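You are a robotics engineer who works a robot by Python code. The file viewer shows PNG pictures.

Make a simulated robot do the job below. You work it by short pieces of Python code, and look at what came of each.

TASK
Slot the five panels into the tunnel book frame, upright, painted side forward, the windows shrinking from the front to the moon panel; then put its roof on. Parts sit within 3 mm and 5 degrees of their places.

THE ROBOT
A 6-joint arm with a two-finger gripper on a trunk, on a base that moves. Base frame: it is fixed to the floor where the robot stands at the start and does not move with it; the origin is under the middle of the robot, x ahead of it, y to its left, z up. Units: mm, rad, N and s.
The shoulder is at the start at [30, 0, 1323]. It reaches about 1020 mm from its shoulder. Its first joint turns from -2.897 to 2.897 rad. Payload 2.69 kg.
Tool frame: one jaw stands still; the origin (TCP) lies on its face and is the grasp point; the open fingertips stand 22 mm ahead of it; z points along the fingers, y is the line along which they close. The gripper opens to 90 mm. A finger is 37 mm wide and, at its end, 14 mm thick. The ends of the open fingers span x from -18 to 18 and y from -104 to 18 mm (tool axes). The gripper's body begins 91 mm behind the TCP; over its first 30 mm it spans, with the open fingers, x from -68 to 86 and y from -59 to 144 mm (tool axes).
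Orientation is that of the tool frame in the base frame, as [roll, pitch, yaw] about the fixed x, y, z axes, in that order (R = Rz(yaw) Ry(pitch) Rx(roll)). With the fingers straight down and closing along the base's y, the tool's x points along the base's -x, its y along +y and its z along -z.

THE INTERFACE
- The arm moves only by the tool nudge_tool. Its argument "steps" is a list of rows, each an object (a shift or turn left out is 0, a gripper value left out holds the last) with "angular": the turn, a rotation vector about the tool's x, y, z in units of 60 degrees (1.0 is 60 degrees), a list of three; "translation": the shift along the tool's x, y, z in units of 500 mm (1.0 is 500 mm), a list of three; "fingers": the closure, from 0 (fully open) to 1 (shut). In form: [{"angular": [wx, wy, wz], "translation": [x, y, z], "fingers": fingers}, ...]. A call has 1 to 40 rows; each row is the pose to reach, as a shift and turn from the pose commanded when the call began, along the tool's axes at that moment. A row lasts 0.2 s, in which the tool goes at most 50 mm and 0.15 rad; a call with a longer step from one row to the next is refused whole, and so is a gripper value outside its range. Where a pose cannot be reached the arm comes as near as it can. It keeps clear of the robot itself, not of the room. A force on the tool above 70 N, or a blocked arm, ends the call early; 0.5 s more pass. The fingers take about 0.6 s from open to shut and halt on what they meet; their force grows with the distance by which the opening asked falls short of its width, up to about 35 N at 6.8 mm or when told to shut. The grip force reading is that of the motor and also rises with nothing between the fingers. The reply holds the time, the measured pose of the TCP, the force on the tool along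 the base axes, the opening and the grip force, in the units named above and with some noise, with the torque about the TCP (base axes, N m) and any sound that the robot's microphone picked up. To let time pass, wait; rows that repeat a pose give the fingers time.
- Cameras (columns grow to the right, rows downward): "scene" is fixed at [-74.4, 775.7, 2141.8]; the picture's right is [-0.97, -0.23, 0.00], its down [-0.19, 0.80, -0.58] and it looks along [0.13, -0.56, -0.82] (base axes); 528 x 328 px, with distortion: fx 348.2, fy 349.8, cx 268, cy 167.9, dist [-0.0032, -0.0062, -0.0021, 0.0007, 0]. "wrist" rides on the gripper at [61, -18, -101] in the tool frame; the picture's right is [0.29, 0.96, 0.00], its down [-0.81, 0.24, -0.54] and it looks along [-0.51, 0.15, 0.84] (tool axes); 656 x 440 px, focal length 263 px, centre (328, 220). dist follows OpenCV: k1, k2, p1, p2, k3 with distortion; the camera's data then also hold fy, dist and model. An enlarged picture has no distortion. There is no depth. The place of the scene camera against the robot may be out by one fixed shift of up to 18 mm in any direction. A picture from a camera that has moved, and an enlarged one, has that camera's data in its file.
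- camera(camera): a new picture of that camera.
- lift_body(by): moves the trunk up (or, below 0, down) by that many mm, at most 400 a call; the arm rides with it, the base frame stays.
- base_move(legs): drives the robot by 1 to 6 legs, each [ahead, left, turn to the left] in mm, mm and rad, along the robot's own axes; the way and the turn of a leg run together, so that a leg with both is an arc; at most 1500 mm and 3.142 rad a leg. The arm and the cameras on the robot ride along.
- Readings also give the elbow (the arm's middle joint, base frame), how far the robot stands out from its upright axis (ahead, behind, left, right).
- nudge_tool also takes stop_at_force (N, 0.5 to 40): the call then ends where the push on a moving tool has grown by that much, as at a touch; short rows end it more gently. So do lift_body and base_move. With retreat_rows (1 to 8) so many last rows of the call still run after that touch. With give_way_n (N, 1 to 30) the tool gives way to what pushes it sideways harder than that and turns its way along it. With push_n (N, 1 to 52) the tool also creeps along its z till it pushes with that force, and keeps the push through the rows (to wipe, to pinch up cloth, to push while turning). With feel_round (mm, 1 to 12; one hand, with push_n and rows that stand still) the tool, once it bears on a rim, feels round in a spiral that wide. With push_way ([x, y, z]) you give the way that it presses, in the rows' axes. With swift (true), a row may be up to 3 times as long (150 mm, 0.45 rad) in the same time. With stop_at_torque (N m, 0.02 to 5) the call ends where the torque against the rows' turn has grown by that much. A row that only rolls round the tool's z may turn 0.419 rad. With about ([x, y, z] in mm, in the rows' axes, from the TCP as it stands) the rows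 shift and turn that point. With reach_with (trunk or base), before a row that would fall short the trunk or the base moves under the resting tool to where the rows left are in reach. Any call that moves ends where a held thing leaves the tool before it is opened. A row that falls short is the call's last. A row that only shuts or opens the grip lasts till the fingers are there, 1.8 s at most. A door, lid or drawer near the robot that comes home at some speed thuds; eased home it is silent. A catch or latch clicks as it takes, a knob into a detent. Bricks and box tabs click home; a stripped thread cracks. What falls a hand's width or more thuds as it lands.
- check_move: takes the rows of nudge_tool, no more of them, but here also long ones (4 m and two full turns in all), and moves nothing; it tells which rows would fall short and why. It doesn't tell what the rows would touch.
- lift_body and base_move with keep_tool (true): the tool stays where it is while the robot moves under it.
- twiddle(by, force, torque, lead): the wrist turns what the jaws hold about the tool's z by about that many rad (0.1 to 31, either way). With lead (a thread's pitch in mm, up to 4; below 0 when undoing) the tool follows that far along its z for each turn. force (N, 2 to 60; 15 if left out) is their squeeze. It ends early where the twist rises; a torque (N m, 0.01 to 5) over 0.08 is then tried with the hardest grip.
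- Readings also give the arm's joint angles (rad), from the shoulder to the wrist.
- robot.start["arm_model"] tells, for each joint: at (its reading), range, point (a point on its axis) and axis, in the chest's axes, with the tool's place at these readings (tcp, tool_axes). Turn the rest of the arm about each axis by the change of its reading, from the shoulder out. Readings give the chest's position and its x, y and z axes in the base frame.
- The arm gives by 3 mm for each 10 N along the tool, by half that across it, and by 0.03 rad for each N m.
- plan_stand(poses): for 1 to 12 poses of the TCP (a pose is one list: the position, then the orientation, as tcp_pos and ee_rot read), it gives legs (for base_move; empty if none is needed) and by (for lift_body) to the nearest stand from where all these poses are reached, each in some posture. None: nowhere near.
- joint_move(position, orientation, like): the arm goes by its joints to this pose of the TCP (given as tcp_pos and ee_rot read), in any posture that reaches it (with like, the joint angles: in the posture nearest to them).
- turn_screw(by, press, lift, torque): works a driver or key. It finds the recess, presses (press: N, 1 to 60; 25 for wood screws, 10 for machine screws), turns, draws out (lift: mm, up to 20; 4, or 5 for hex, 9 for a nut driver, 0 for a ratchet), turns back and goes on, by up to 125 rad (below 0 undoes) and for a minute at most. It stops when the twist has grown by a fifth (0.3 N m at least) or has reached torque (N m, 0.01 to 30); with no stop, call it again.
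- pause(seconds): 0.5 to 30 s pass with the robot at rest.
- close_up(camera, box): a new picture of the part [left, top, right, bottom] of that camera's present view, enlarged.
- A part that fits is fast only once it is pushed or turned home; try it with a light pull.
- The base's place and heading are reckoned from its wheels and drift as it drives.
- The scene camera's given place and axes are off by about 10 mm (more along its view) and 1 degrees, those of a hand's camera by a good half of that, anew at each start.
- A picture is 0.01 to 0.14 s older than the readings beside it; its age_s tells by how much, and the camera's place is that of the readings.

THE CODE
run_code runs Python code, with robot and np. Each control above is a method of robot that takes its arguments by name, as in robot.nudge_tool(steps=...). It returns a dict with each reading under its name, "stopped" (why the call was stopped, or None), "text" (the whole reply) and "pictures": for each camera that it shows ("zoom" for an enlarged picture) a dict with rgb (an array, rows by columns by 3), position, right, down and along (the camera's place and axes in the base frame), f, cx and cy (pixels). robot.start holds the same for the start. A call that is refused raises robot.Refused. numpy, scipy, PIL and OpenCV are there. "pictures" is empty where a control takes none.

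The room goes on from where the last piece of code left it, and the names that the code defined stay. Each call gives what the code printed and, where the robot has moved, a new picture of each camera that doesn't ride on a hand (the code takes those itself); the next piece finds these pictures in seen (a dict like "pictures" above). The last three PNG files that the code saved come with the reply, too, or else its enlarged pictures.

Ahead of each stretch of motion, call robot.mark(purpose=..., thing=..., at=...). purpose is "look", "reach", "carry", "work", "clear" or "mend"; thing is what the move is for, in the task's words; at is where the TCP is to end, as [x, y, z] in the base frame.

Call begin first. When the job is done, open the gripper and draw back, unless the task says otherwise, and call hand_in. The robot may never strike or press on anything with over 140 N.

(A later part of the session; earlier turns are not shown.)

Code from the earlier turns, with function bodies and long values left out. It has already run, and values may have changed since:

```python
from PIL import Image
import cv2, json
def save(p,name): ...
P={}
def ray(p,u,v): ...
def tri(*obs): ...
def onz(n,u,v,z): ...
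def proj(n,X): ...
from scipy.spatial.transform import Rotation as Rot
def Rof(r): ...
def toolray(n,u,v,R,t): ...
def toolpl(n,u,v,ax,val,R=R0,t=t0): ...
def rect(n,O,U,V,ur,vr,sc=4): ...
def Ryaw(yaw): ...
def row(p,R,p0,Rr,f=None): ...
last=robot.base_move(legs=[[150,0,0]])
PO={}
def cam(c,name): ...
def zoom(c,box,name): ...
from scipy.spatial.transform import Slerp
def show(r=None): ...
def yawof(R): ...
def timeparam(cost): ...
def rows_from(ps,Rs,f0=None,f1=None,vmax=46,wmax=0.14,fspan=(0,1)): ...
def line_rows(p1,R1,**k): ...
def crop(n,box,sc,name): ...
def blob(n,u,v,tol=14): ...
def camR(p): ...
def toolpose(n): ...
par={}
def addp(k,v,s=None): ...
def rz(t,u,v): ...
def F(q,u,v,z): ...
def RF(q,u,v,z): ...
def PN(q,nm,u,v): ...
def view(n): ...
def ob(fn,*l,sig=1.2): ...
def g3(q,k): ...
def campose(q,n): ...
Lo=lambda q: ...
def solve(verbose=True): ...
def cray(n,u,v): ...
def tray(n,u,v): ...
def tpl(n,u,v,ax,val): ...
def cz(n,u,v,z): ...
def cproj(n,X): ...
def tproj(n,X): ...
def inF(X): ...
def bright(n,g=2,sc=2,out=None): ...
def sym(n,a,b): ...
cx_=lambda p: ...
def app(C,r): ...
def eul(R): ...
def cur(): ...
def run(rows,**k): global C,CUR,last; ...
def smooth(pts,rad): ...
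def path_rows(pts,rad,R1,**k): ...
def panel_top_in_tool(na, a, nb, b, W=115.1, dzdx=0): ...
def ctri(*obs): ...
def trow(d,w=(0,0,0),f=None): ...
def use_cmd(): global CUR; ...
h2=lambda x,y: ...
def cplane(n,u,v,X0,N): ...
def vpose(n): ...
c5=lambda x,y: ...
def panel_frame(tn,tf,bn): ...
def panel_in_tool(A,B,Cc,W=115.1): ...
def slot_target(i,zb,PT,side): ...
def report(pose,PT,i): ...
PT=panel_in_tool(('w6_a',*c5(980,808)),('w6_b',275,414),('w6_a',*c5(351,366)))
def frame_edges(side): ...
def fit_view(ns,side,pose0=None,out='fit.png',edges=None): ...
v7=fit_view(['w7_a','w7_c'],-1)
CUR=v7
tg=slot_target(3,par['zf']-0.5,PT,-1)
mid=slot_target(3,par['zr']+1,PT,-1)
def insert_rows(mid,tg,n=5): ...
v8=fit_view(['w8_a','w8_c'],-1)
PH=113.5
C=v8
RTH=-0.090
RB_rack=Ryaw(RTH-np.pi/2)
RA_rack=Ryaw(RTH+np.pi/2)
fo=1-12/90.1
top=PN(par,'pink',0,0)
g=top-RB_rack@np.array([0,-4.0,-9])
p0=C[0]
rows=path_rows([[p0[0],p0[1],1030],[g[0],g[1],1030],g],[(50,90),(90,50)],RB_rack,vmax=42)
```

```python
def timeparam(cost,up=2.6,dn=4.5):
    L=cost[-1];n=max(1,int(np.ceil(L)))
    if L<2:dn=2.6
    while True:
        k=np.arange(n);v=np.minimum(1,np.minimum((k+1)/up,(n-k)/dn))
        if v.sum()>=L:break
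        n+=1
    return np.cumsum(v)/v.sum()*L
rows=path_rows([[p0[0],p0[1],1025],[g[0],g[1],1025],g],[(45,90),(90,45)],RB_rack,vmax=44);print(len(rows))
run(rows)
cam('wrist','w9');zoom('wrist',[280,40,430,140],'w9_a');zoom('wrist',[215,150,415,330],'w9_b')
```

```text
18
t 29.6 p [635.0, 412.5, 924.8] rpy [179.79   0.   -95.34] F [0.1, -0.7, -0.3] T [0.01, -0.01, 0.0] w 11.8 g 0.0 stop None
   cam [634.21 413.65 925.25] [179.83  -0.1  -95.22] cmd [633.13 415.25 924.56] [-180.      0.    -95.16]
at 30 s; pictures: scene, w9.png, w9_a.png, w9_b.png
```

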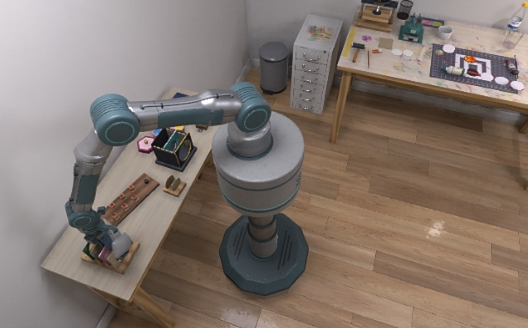

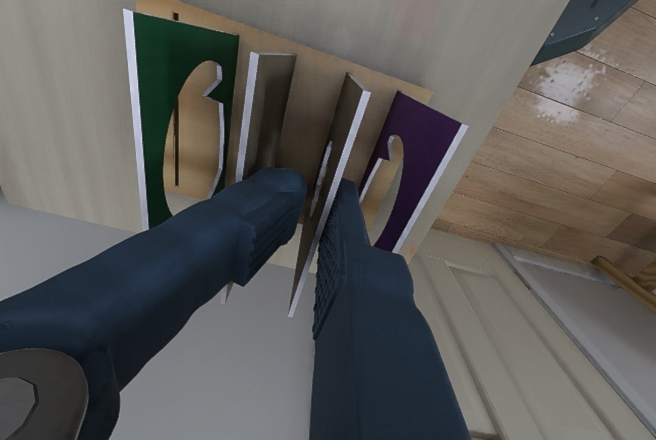

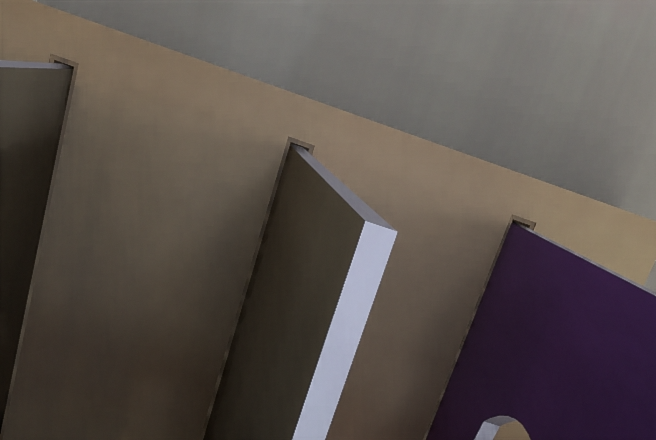

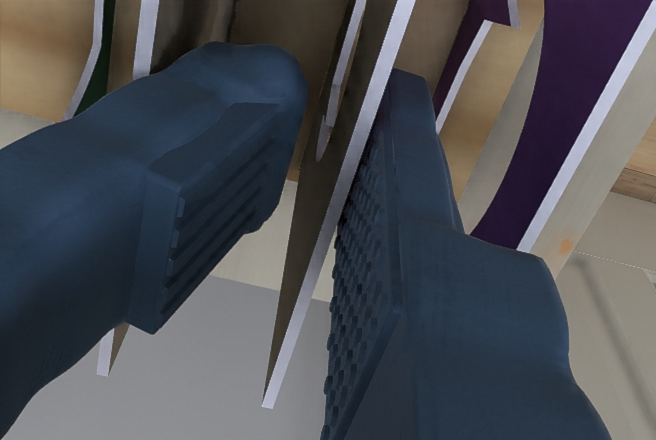

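```python
print(panel_top_in_tool('w9_a',(381.5,226),'w9_b',(267.5,407)))
print('foot',tpl('w9_a',302,148,2,93))
print('moon',tpl('w9',254,53,2,-8.5),tpl('w9_b',102,375,2,-8.5))
```

```text
(array([56.88, -1.22, -8.23]), array([-58.22,  -1.02,  -8.23]))
foot [56.78 -1.06 93.  ]
moon [ 56.77 -37.16  -8.5 ] [-58.21 -37.06  -8.5 ]
at 30 s; pictures: none, as the robot has not moved
```

```python
run([trow([-0.5,-0.2,0.5],f=1.0)])
zoom('wrist',[280,40,430,140],'w10_a');zoom('wrist',[215,150,415,330],'w10_b')
```

```text
t 30.1 p [635.5, 412.9, 924.9] rpy [179.79  -0.11 -95.34] F [0.6, -0.9, -0.3] T [0.0, -0.01, 0.01] w 2.3 g 31.3 stop None
   cam [634.66 413.97 923.74] [179.85  -0.2  -95.24] cmd [633.37 415.73 924.06] [-180.      0.    -95.16]
at 30 s; pictures: scene, w10_a.png, w10_b.png
```

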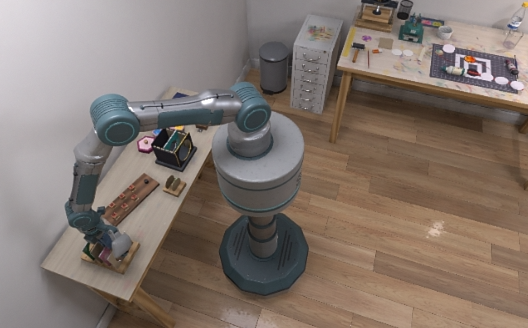

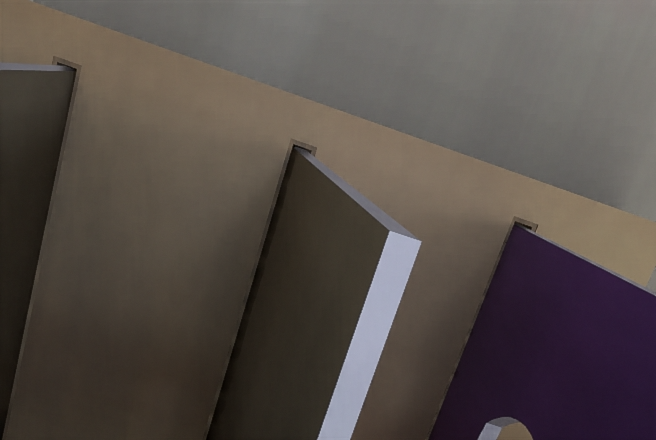

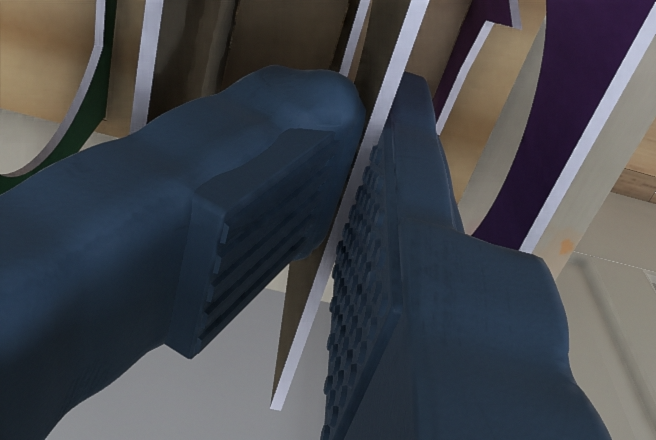

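```python
a,b=panel_top_in_tool('w10_a',(405,236),'w10_b',(275.5,409));print(a,b)
PT=panel_frame(a,b,a+[-0.3,-2.0,PH])
use_cmd();p0=C[0]
tg=slot_target(4,par['zr']+7,PT,-1)
robot.mark(purpose='carry',thing='pink panel',at=list(slot_target(4,par['zf'],PT,-1)[0]))
rows=path_rows([[p0[0],p0[1],1085],[tg[0][0],tg[0][1],1085],tg[0]],[(80,100),(70,35)],tg[1],vmax=42);print(len(rows))
run(rows)
def shots(k,side=-1):
    zoom('wrist',[280,20,420,114],f'w{k}_a');zoom('wrist',[215,150,415,330],f'w{k}_b')
    P[f'w{k}_c']=robot.close_up(camera='wrist',box=[150,0,540,262])['pictures']['zoom']
    return fit_view([f'w{k}_a',f'w{k}_c'],side)
v=shots(11)
```

```text
[56.76  0.66 -8.24] [-58.34   0.83  -8.24]
19
t 35.0 p [619.7, -106.6, 1036.1] rpy [179.05  -0.06 -98.2 ] F [-0.2, -0.7, 0.2] T [-0.03, -0.03, 0.01] w 2.3 g 30.9 stop None
   cam [ 620.26 -105.58 1036.05] [178.96  -0.18 -98.32] cmd [ 618.53 -105.59 1035.12] [178.99  -0.   -98.06]
fit n 182 inl 171 med mm 0.06676559552760476 dx [-0.97  0.73  0.22] [ 0.02 -0.01  0.1 ]
at 35 s; pictures: scene, w11_a.png, w11_b.png, fit.png
```

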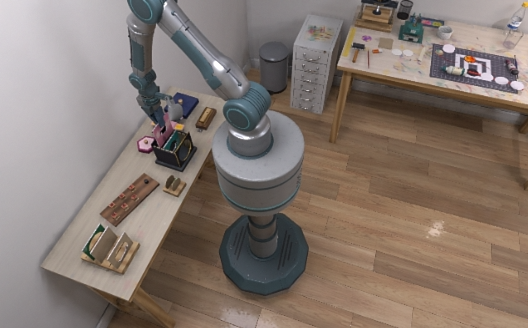

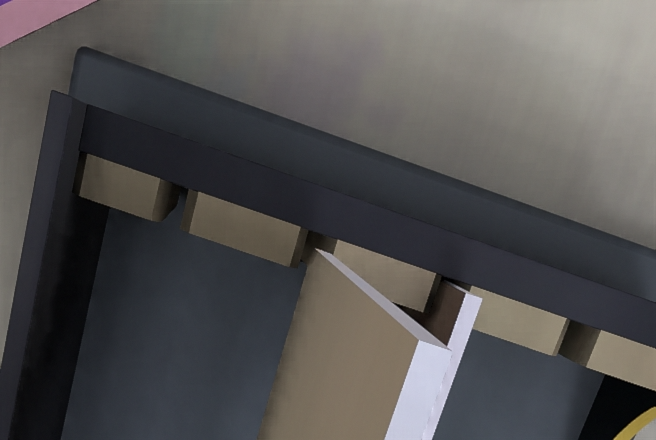

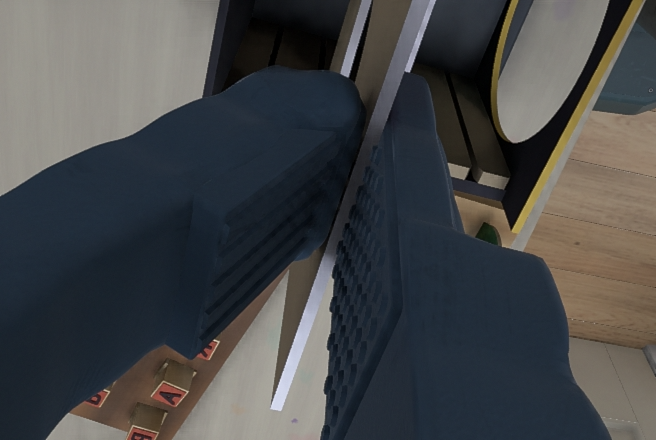

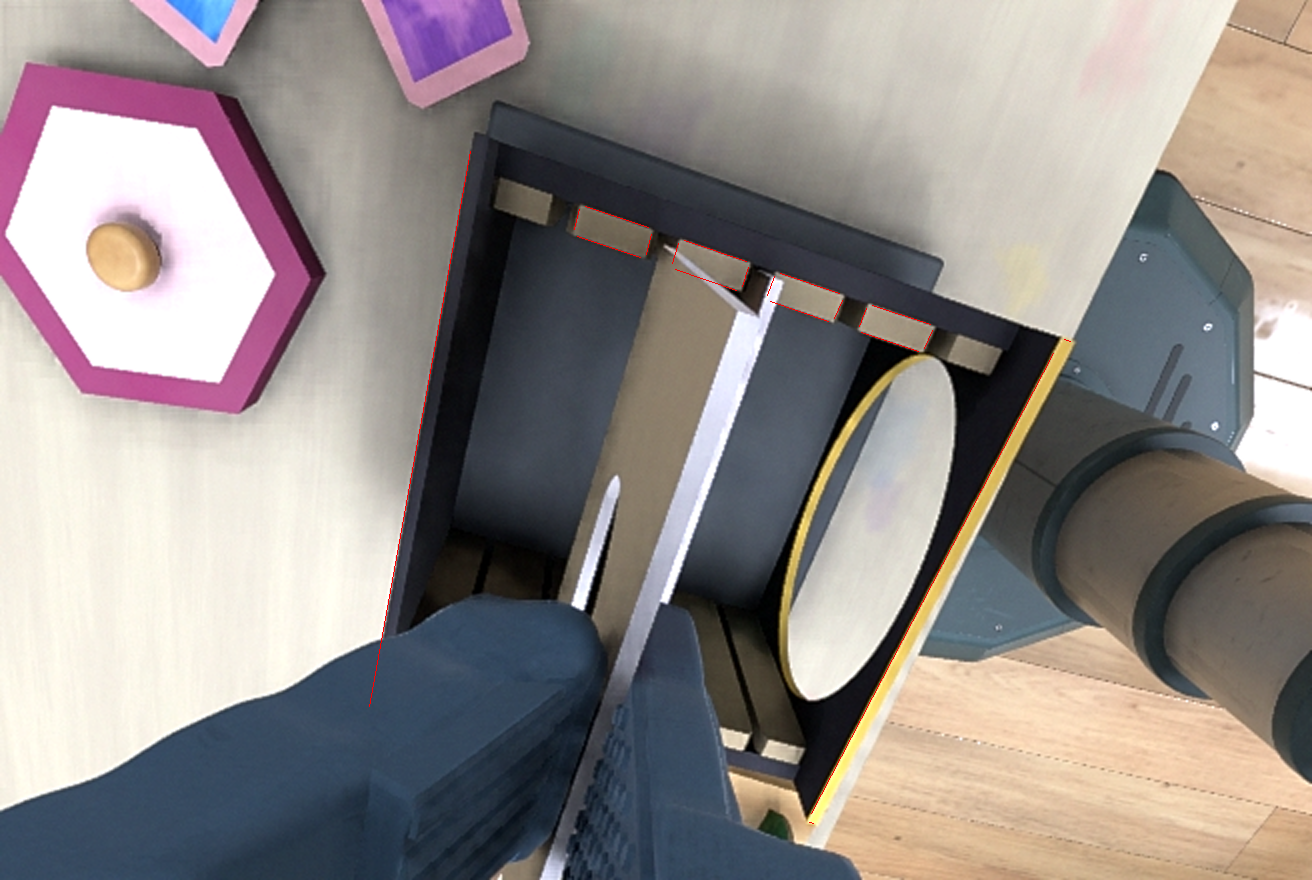

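```python
def marks(L,name='t.png',r=22,sc=9):
    ims=[]
    for n,u,v in L:
        im=np.asarray(P[n]['rgb']).astype(np.uint8);M=np.array([[1/sc,0,u-r],[0,1/sc,v-r]],np.float32)
        c=cv2.warpAffine(im,M,(2*r*sc,2*r*sc),flags=cv2.INTER_CUBIC|cv2.WARP_INVERSE_MAP);c=np.clip(c*1.3,0,255).astype(np.uint8)
        cv2.drawMarker(c,(r*sc,r*sc),(255,0,0),cv2.MARKER_CROSS,14,1);ims.append(c)
    Image.fromarray(np.hstack(ims)).save(name)
L=[('w11_a',435.5,345),('w11_b',276.5,409.5),('w11_a',322.5,250)];marks(L)
PT=panel_in_tool(*L);report(v,PT,4)
```

```text
panel in tool [56.77  0.81 -7.98] [-58.33   1.06  -8.32] [ 56.44  -0.34 105.51]
bot near [ -0.56 -56.67 930.93]
bot far [ -0.32  58.43 930.96]
top mid [   0.46    0.86 1044.44]
at 35 s; pictures: t.png
```

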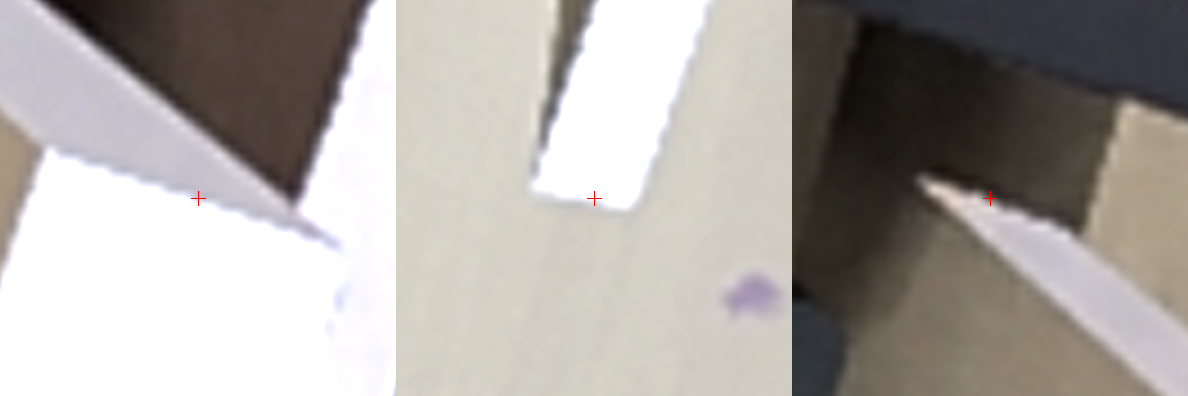

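```python
def insert(i,side,zb=None,F_=6):
    global CUR
    CUR=v
    tg=slot_target(i,(941.3-PH-2.5) if zb is None else zb,PT,side);mid=slot_target(i,par['zr']+3,PT,side)
    run(insert_rows(mid,tg),stop_at_force=F_)
insert(4,-1)
v=shots(12);report(v,PT,4);zoom('scene',[148,122,204,172],'s12')
```

```text
t 40.0 p [618.9, -107.2, 931.0] rpy [179.45   0.   -98.15] F [0.4, -1.4, 0.4] T [-0.05, 0.02, 0.02] w 2.3 g 30.9 stop stopped in row 6: the force on the tool changed by as much as was asked; the commanded pose now lies on the row's line, as far along as the tool got
   cam [ 618.99 -106.25  933.92] [179.48   0.04 -98.2 ] cmd [ 618.1  -106.11  929.49] [179.44  -0.01 -97.94]
fit n 109 inl 107 med mm 0.09250240896728952 dx [-0.28  0.51 -0.79] [ 0.   -0.01 -0.03]
bot near [ -0.06 -57.25 827.57]
bot far [  0.19  57.85 828.01]
top mid [ -0.07  -0.13 941.29]
at 40 s; pictures: scene, w12_b.png, fit.png, s12.png
```

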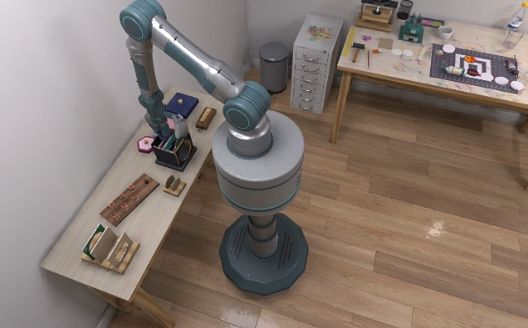

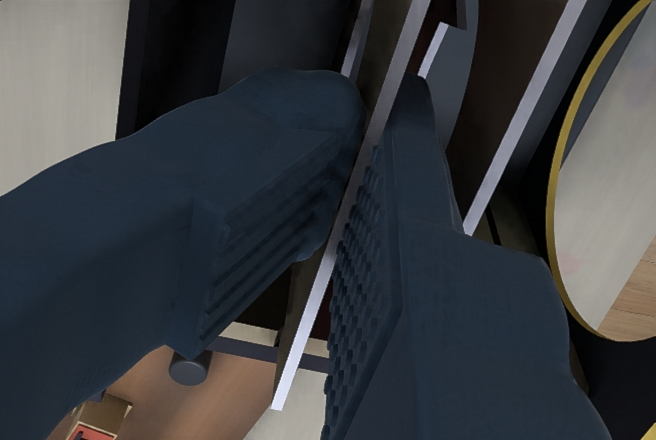

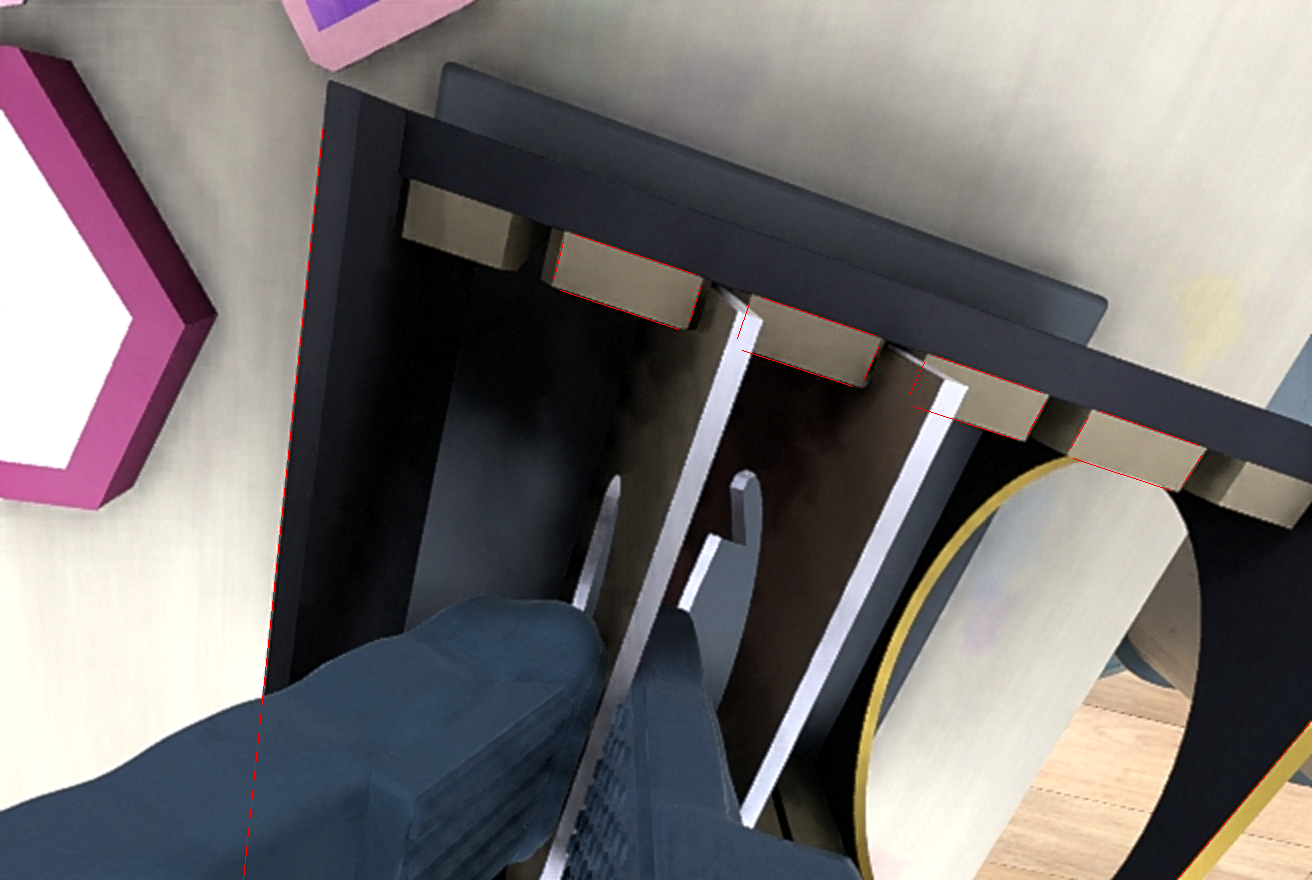

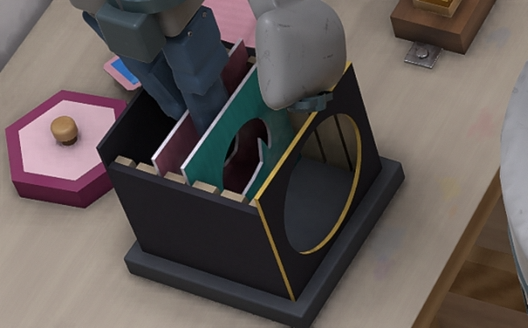

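```python
fw=lambda w:1-w/90.1
C=v;use_cmd()
robot.mark(purpose='clear',thing='pink panel',at=list(C[0]+[0,0,60]))
run([trow([0,0.8,0],f=fw(8))])
use_cmd()
top=PN(par,'tan',0,0);g=top-RB_rack@np.array([0.5,-5.5,-9]);print(g)
robot.mark(purpose='reach',thing='purple panel',at=list(g))
p0=C[0]
rows=path_rows([[p0[0],p0[1],1025],[g[0],g[1],1025],g],[(45,90),(90,45)],RB_rack,vmax=44,f0=fw(8),f1=fw(16),fspan=(0.2,0.25));print(len(rows))
run(rows)
cam('wrist','w13');zoom('wrist',[280,40,430,140],'w13_a');zoom('wrist',[215,150,415,330],'w13_b')
```

```text
t 40.8 p [617.9, -106.7, 933.6] rpy [179.34   0.11 -98.15] F [0.4, 0.5, 0.2] T [-0.01, 0.02, 0.02] w 7.8 g 0.0 stop None
   cam [ 618.35 -106.09  934.47] [179.41   0.07 -98.18] cmd [ 617.92 -105.63  933.14] [179.49   0.05 -98.23]
[595.83 419.17 924.56]
18
t 45.6 p [593.5, 417.0, 923.2] rpy [179.91  -0.17 -95.17] F [0.3, 0.1, -0.2] T [0.02, 0.0, 0.02] w 16.1 g 0.0 stop None
   cam [592.17 417.45 925.31] [179.83  -0.13 -95.1 ] cmd [595.83 419.17 924.56] [180.     0.   -95.16]
at 46 s; pictures: scene, w13.png, w13_a.png, w13_b.png
```

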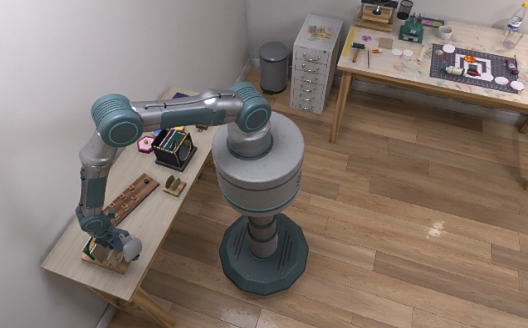

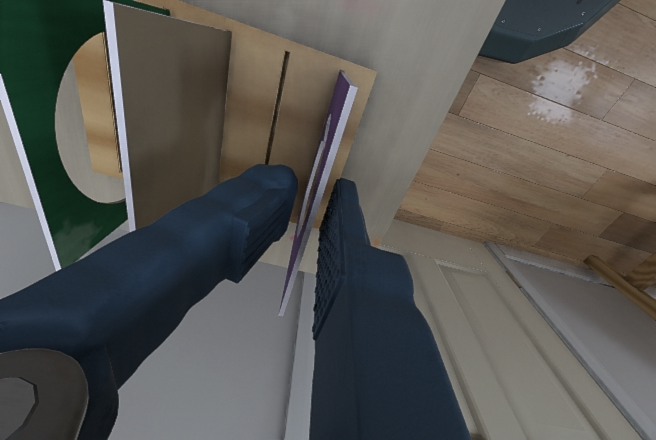

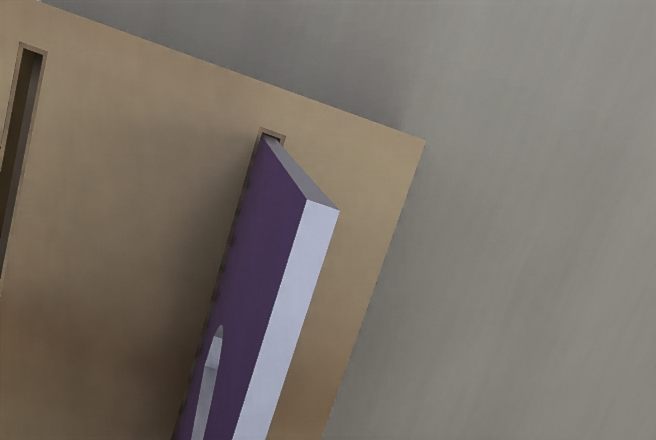

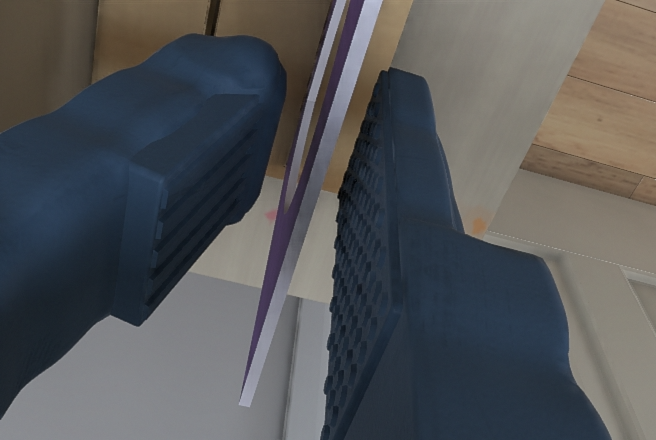

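```python
a,b=panel_top_in_tool('w13_a',(323,205),'w13_b',(245,405));ft=tpl('w13_a',272,138,2,a[2]+101.2);print(a,b,ft)
dy=(ft[1]+0.8);dx=(a[0]+b[0])/2
print(dx,dy)
run([trow([dx,dy*0.7,0],f=fw(12)),trow([dx,dy,0],f=fw(8)),trow([dx,dy,0],f=1.0)])
zoom('wrist',[280,40,430,140],'w14_a');zoom('wrist',[215,150,415,330],'w14_b')
```

```text
[56.99 -5.84 -8.94] [-58.11  -6.    -8.94] [56.75 -5.74 92.26]
-0.5567392463287888 -4.9384216173013895
t 46.7 p [598.0, 418.1, 923.3] rpy [179.56  -0.29 -95.17] F [-0.8, -0.2, 0.7] T [0.01, 0.1, -0.02] w 2.3 g 31.5 stop None
   cam [599.03 418.1  924.7 ] [179.64  -0.29 -95.12] cmd [600.8  419.28 924.56] [180.     0.   -95.16]
at 47 s; pictures: scene, w14_a.png, w14_b.png
```

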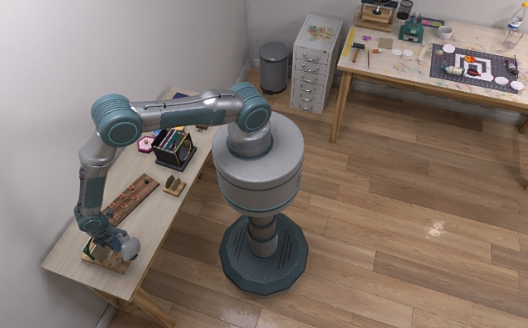

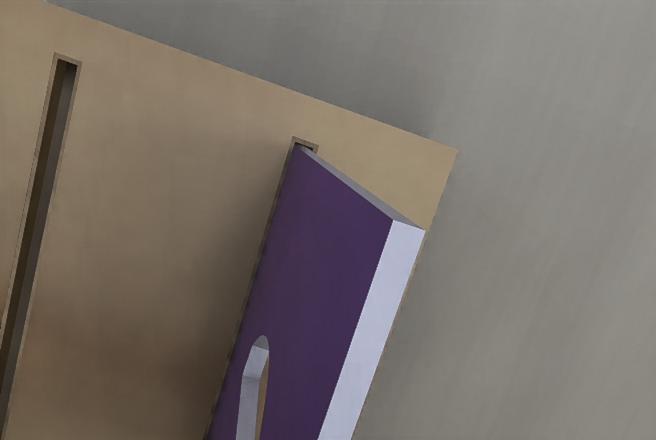

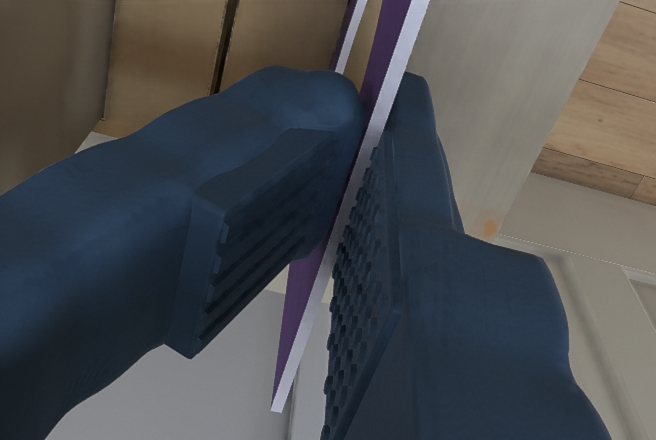

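```python
def path_rows(pts,rad,R1,hspan=(0,1),**k):
    p0,Rr=cur();ps=smooth([p0]+list(pts),rad)
    h=np.r_[0,np.cumsum(np.linalg.norm(np.diff(ps[:,:2],axis=0),axis=1)+1e-4*np.abs(np.diff(ps[:,2])))];h/=h[-1]
    h=np.clip((h-hspan[0])/(hspan[1]-hspan[0]),0,1)
    y0,y1=yawof(Rr),yawof(R1)
    res=Slerp([0,1],Rot.from_matrix([Ryaw(y0).T@Rr,Ryaw(y1).T@R1]))(h)
    Rs=Rot.from_matrix([Ryaw(y0+(y1-y0)*x) for x in h])*res
    return rows_from(ps,Rs,**k)
a,b=panel_top_in_tool('w14_a',(409,224.5),'w14_b',(275.5,411));print(a,b)
PT=panel_frame(a,b,a+[-0.3,-1.5,PH])
use_cmd();p0=C[0]
tg=slot_target(2,par['zr']+8,PT,1)
robot.mark(purpose='carry',thing='purple panel',at=list(slot_target(2,par['zf'],PT,1)[0]))
rows=path_rows([[p0[0],p0[1],1085],[tg[0][0],tg[0][1],1085],tg[0]],[(70,80),(60,30)],tg[1],hspan=(0.02,0.97),vmax=42,wmax=0.146);print(len(rows))
print(np.array([np.r_[app(C,r)[0],np.degrees(yawof(app(C,r)[1]))] for r in rows]))
print(robot.check_move(steps=rows)['text'])
```

```text
[57.62  0.45 -9.4 ] [-57.48   0.77  -9.4 ]
29
[[ 600.8   419.28  940.62  264.84]
 [ 600.8   419.28  972.73  264.84]
 [ 600.8   419.28 1014.48  264.84]
 [ 600.31  409.94 1054.66  264.84]
 [ 599.16  387.57 1075.39  256.9 ]
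 [ 598.01  365.21 1082.78  248.58]
 [ 596.86  342.85 1084.95  240.27]
 [ 595.71  320.49 1085.    231.95]
 [ 594.56  298.13 1085.    223.64]
 [ 593.41  275.77 1085.    215.32]
 [ 592.26  253.41 1085.    207.01]
 [ 591.11  231.05 1085.    198.69]
 [ 589.96  208.69 1085.    190.38]
 [ 588.81  186.33 1085.    182.06]
 [ 587.66  163.97 1085.    173.75]
 [ 586.51  141.61 1085.    165.43]
 [ 585.36  119.25 1085.    157.12]
 [ 584.2    96.89 1085.    148.8 ]
 [ 583.05   74.53 1085.    140.48]
 [ 581.9    52.17 1085.    132.17]
 [ 580.75   29.81 1085.    123.85]
 [ 579.6     7.45 1085.    115.54]
 [ 578.45  -14.91 1085.    107.22]
 [ 577.3   -37.27 1085.     98.91]
 [ 576.15  -59.63 1083.87   90.59]
 [ 575.13  -79.51 1079.31   83.2 ]
 [ 574.2   -97.51 1062.68   81.86]
 [ 574.14  -98.65 1044.24   81.86]
 [ 574.14  -98.65 1034.96   81.86]]
would fall short: row 26, 27, 28, 29 (row 26: joint 6 at its end (1 is at the shoulder); short by 7.0 mm and 1.676 rad; another posture of the arm reaches the last pose; with reach_with the robot looks for a place from which the rows are in reach)
at 47 s; pictures: scene
```

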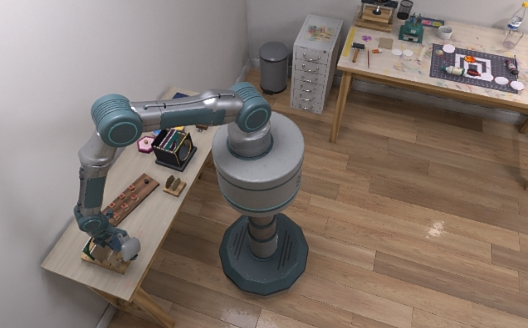

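```python
def unwrap(rows):
    prev=np.zeros(3)
    for r in rows:
        w=np.array(r['angular']);n=np.linalg.norm(w)
        if n>1e-6:
            w2=w*(n-6)/n
            if np.linalg.norm(w2-prev)<np.linalg.norm(w-prev):w=w2
        r['angular']=list(map(float,w));prev=w
    return rows
rows=unwrap(rows)
ck=robot.check_move(steps=rows)['text'];print(ck)
if ck.startswith('every'):
    run(rows);print(last['joint angles']);v=shots(15,1)
```

```text
every row is in reach
t 53.8 p [574.4, -99.7, 1035.1] rpy [179.56   0.23  81.93] F [-0.6, -0.5, -0.3] T [0.01, 0.0, -0.05] w 2.3 g 31.3 stop None
   cam [ 572.3   -99.48 1034.86] [179.54   0.2   81.92] cmd [ 574.14  -98.65 1034.96] [179.24  -0.    81.86]
[0.258, 0.627, 0.0, 2.274, -0.009, 0.229, 1.466]
fit n 171 inl 158 med mm 0.0385165538504788 dx [-1.57 -0.78  0.18] [ 0.   -0.    0.04]
at 54 s; pictures: scene, w15_a.png, w15_b.png, fit.png
```

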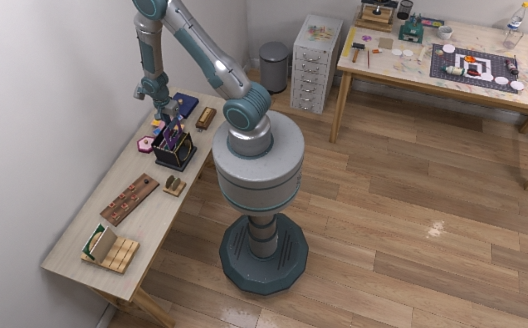

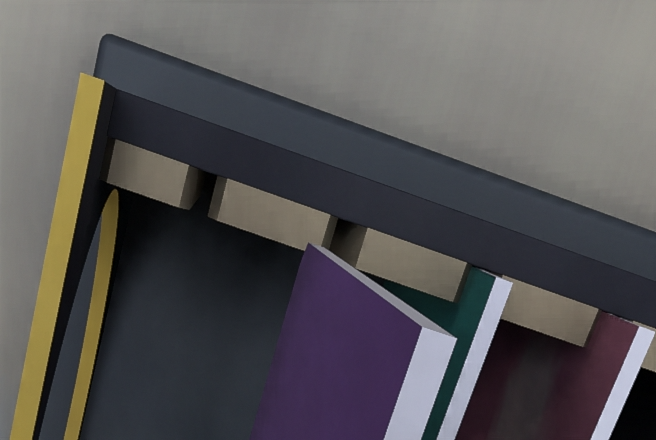

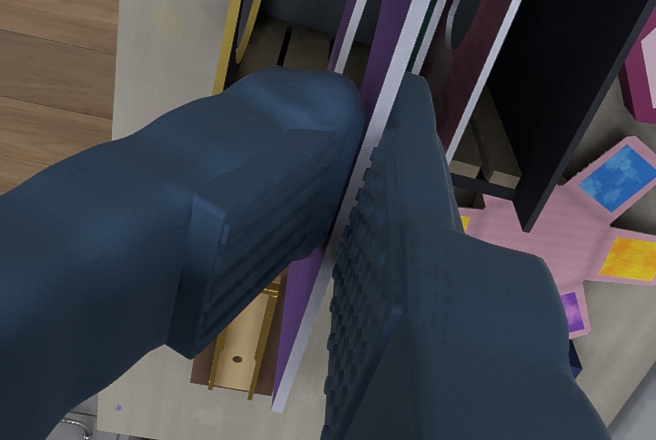

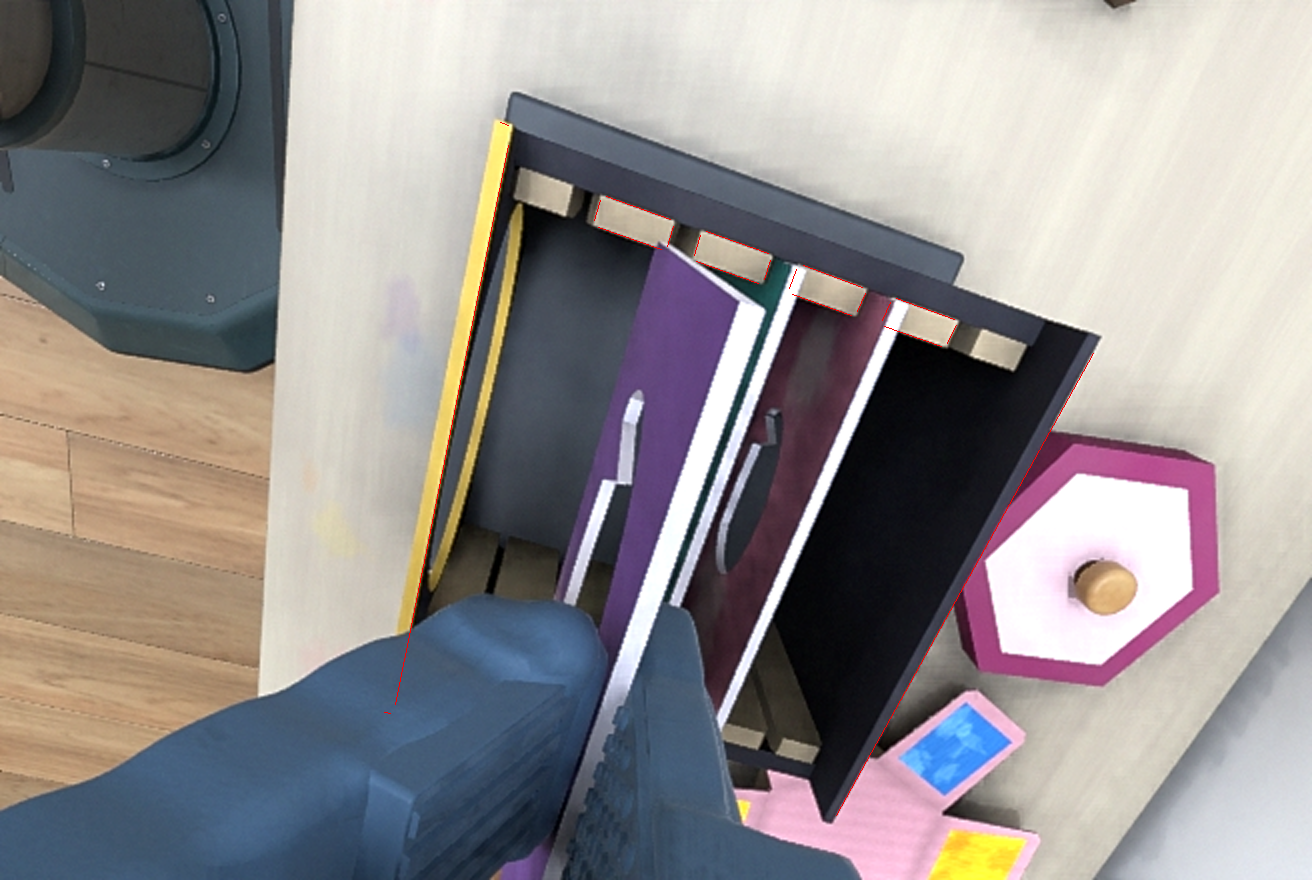

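```python
L=[('w15_a',439,332),('w15_b',276.5,411),('w15_a',316.5,244.5)];marks(L)
PT=panel_in_tool(*L);report(v,PT,2)
```

```text
panel in tool [57.63  0.63 -8.59] [-57.47   0.99  -9.35] [ 56.87  -1.45 104.89]
bot near [ -4.18  54.37 929.95]
bot far [ -3.96 -60.72 931.11]
top mid [  -2.9    -2.04 1044.02]
at 54 s; pictures: t.png
```

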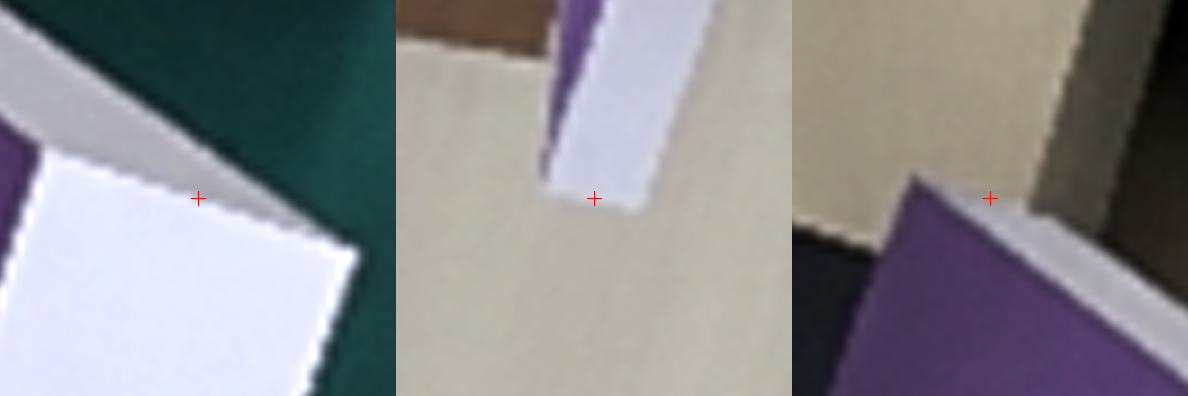

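```python
CUR=v
run(line_rows(*slot_target(2,par['zr']+3,PT,1),vmax=15))
v=shots(16,1);report(v,PT,2)
```

```text
t 54.7 p [576.6, -99.6, 1029.1] rpy [178.71  -0.46  81.93] F [-1.0, -0.4, -0.5] T [0.01, -0.02, 0.02] w 2.3 g 31.3 stop None
   cam [ 577.49  -99.13 1030.7 ] [178.73  -0.5   82.12] cmd [ 577.43  -96.95 1030.33] [178.66  -0.58  81.75]
fit n 163 inl 148 med mm 0.04724311200660713 dx [-2.59  0.93 -0.47] [ 0.   -0.   -0.08]
bot near [  1.05  58.26 925.83]
bot far [  1.43 -56.84 925.6 ]
top mid [   0.81    0.48 1039.21]
at 55 s; pictures: scene, w16_a.png, w16_b.png, fit.png
```

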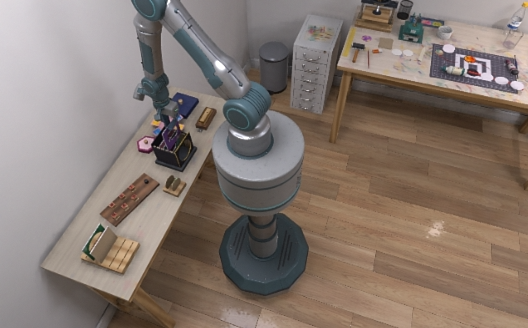

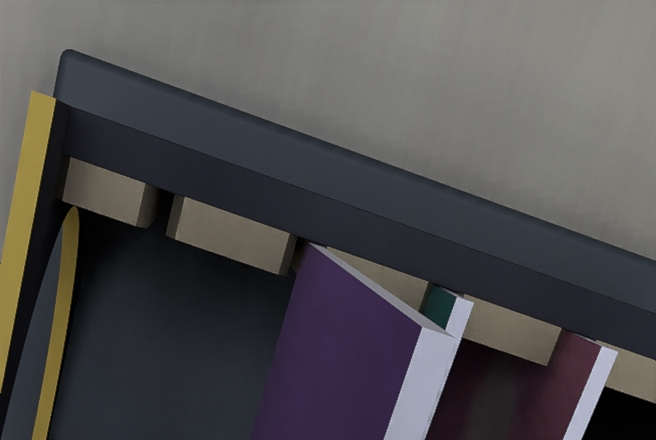

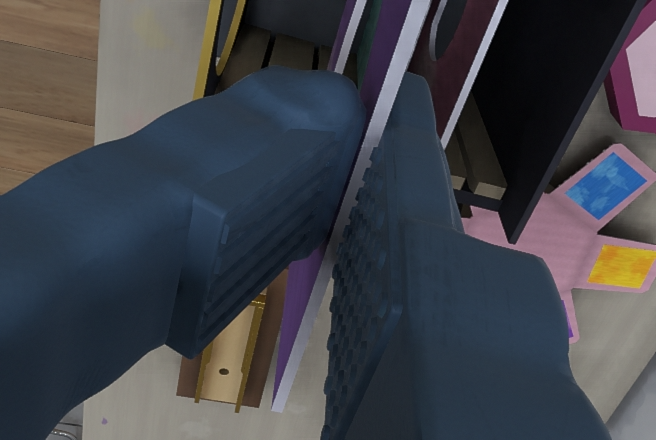

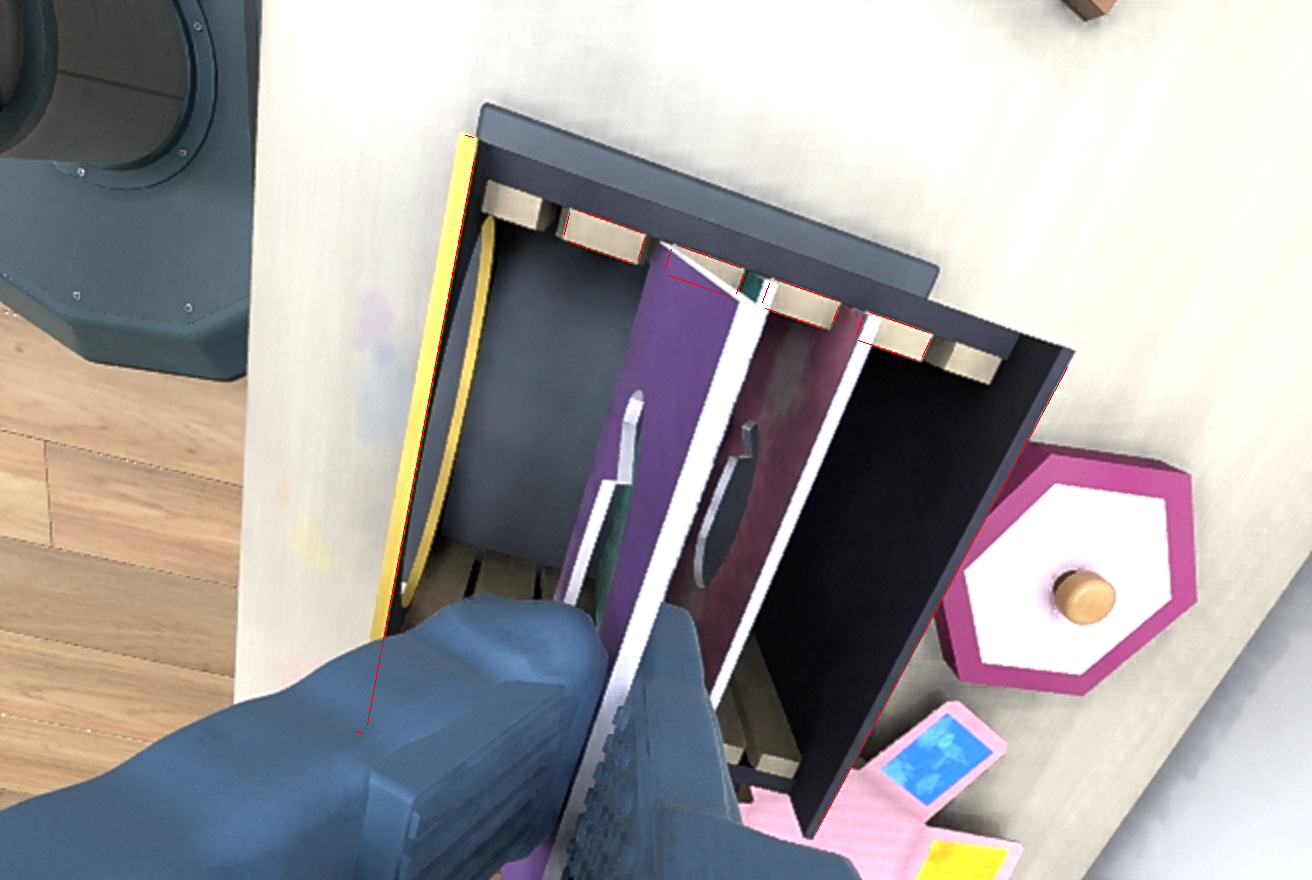

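```python
insert(2,1);print(last['joint angles'])
v=shots(17,1);report(v,PT,2);zoom('scene',[148,122,204,172],'s17')
```

```text
t 59.7 p [577.0, -99.9, 931.7] rpy [179.16  -0.29  81.93] F [0.0, 0.3, -0.2] T [-0.01, 0.01, -0.03] w 2.3 g 31.3 stop stopped in row 6: the force on the tool changed by as much as was asked; the commanded pose now lies on the row's line, as far along as the tool got
   cam [575.79 -99.15 932.23] [179.13  -0.33  81.96] cmd [576.67 -97.19 929.92] [178.87  -0.46  81.57]
[0.258, 0.902, 0.0, 2.192, 0.188, 0.031, 1.269]
fit n 105 inl 103 med mm 0.08827076317880704 dx [-1.53  0.72 -0.06] [-0.01  0.   -0.04]
bot near [ -0.16  57.62 827.6 ]
bot far [ -0.02 -57.48 827.72]
top mid [  0.28   0.19 941.16]
at 60 s; pictures: scene, w17_b.png, fit.png, s17.png
```

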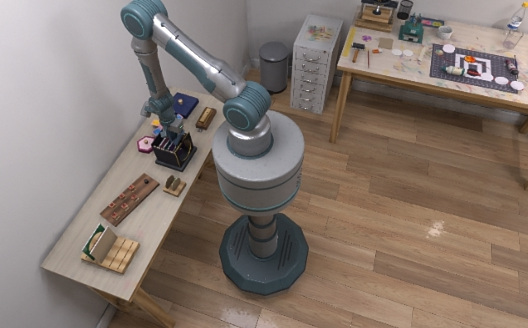

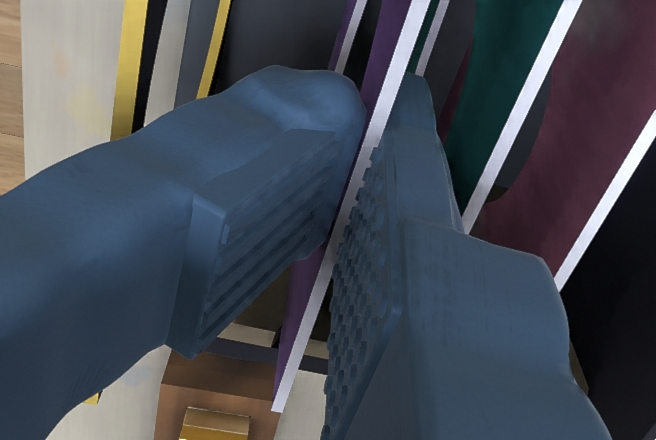

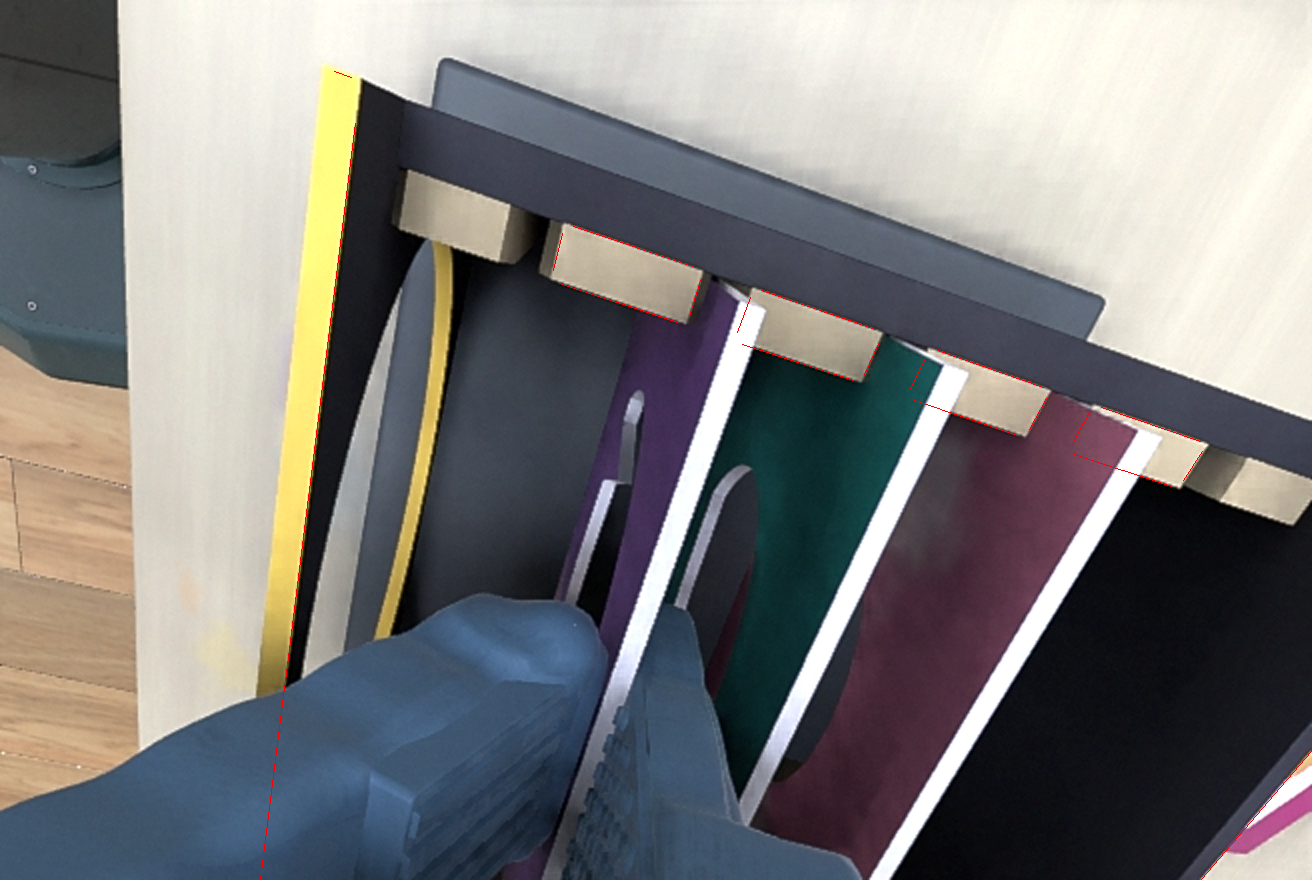

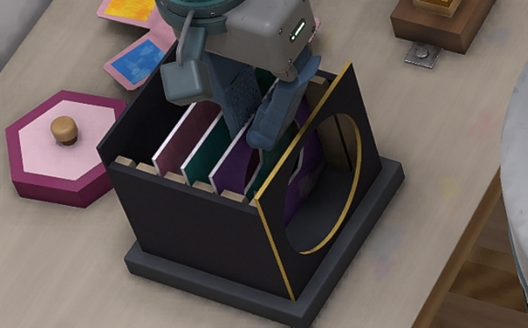

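```python
t,R=PO['s3_grip']
for uv in [(421,200),(415,170),(395,150),(333,279)]:
    print([np.round(R.T@(cz('s3_grip',*uv,t[2]+h)-t)).tolist() for h in (110,140,170)])
print('table far',cz('w2',160,343,808),cz('w4',123,224,808),cz('w3',108,175,808),cz('w2',110,10,808))
print('skirting foot',cz('s_wall',232,212,0),cz('s_wall',170,326,0))
print('green',PN(par,'green',0,0))
# green and moon as seen from the last stop at the rack
t,R=toolpose('w13')
for uv in [(107,1),(58,268)]:print(t+R@tpl('w13',*uv,2,-8.9))
print(t+R@np.array([-.56,-5.9,-8.9]))
```

```text
[[-3.0, 140.0, -110.0], [-12.0, 159.0, -140.0], [-21.0, 178.0, -170.0]]
[[14.0, 125.0, -110.0], [5.0, 144.0, -140.0], [-5.0, 163.0, -170.0]]
[[23.0, 105.0, -110.0], [13.0, 125.0, -140.0], [3.0, 144.0, -170.0]]
[[-66.0, 119.0, -110.0], [-73.0, 138.0, -140.0], [-80.0, 157.0, -170.0]]
table far [914.89 526.54 808.  ] [921.81 524.93 808.  ] [921.45 527.58 808.  ] [ 856.85 -137.4   808.  ]
skirting foot [927.45 499.12   0.  ] [940.1  658.22   0.  ]
green [708.39 408.16 933.56]
[664.27 353.58 934.11]
[710.44 463.17 933.74]
[598.13 417.51 934.2 ]
at 60 s; pictures: none, as the robot has not moved
```

```python
C=v;use_cmd()
robot.mark(purpose='clear',thing='purple panel',at=list(C[0]+[0,0,60]))
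run([trow([0,0.5,0],f=fw(8))])
use_cmd()
top=np.array([705.3,408.0,933.6]);g=top-RA_rack@np.array([-0.8,-4.5,-7.5]);print(g)
robot.mark(purpose='reach',thing='green panel',at=list(g))
p0=C[0]
timeparam.__defaults__=(5,4.5)
rows=path_rows([[p0[0],p0[1],1025],[g[0],g[1],1025],g],[(45,90),(90,45)],RA_rack,vmax=44,f0=fw(8),f1=fw(14),fspan=(0.2,0.21));print(len(rows))
timeparam.__defaults__=(2.6,4.5)
ck=robot.check_move(steps=rows)['text'];print(ck)
if ck.startswith('every'):
    run(rows)
    cam('wrist','w18');zoom('wrist',[280,40,430,140],'w18_a');zoom('wrist',[215,150,415,330],'w18_b')
```

```text
t 61.1 p [577.0, -99.5, 931.5] rpy [178.99  -0.23  81.93] F [0.3, -1.2, 0.1] T [-0.03, 0.0, 0.04] w 7.8 g 0.1 stop None
   cam [576.37 -99.54 932.39] [178.88  -0.17  81.76] cmd [574.76 -98.5  932.18] [179.13  -0.32  81.92]
[709.85 408.39 926.1 ]
20
every row is in reach
t 65.6 p [714.0, 409.7, 925.5] rpy [179.79  -0.06  84.8 ] F [0.4, -0.6, 0.3] T [0.02, 0.0, 0.0] w 14.0 g 0.1 stop None
   cam [710.88 410.83 926.38] [179.75   0.09  84.85] cmd [709.85 408.39 926.1 ] [180.    -0.    84.84]
at 66 s; pictures: scene, w18.png, w18_a.png, w18_b.png
```

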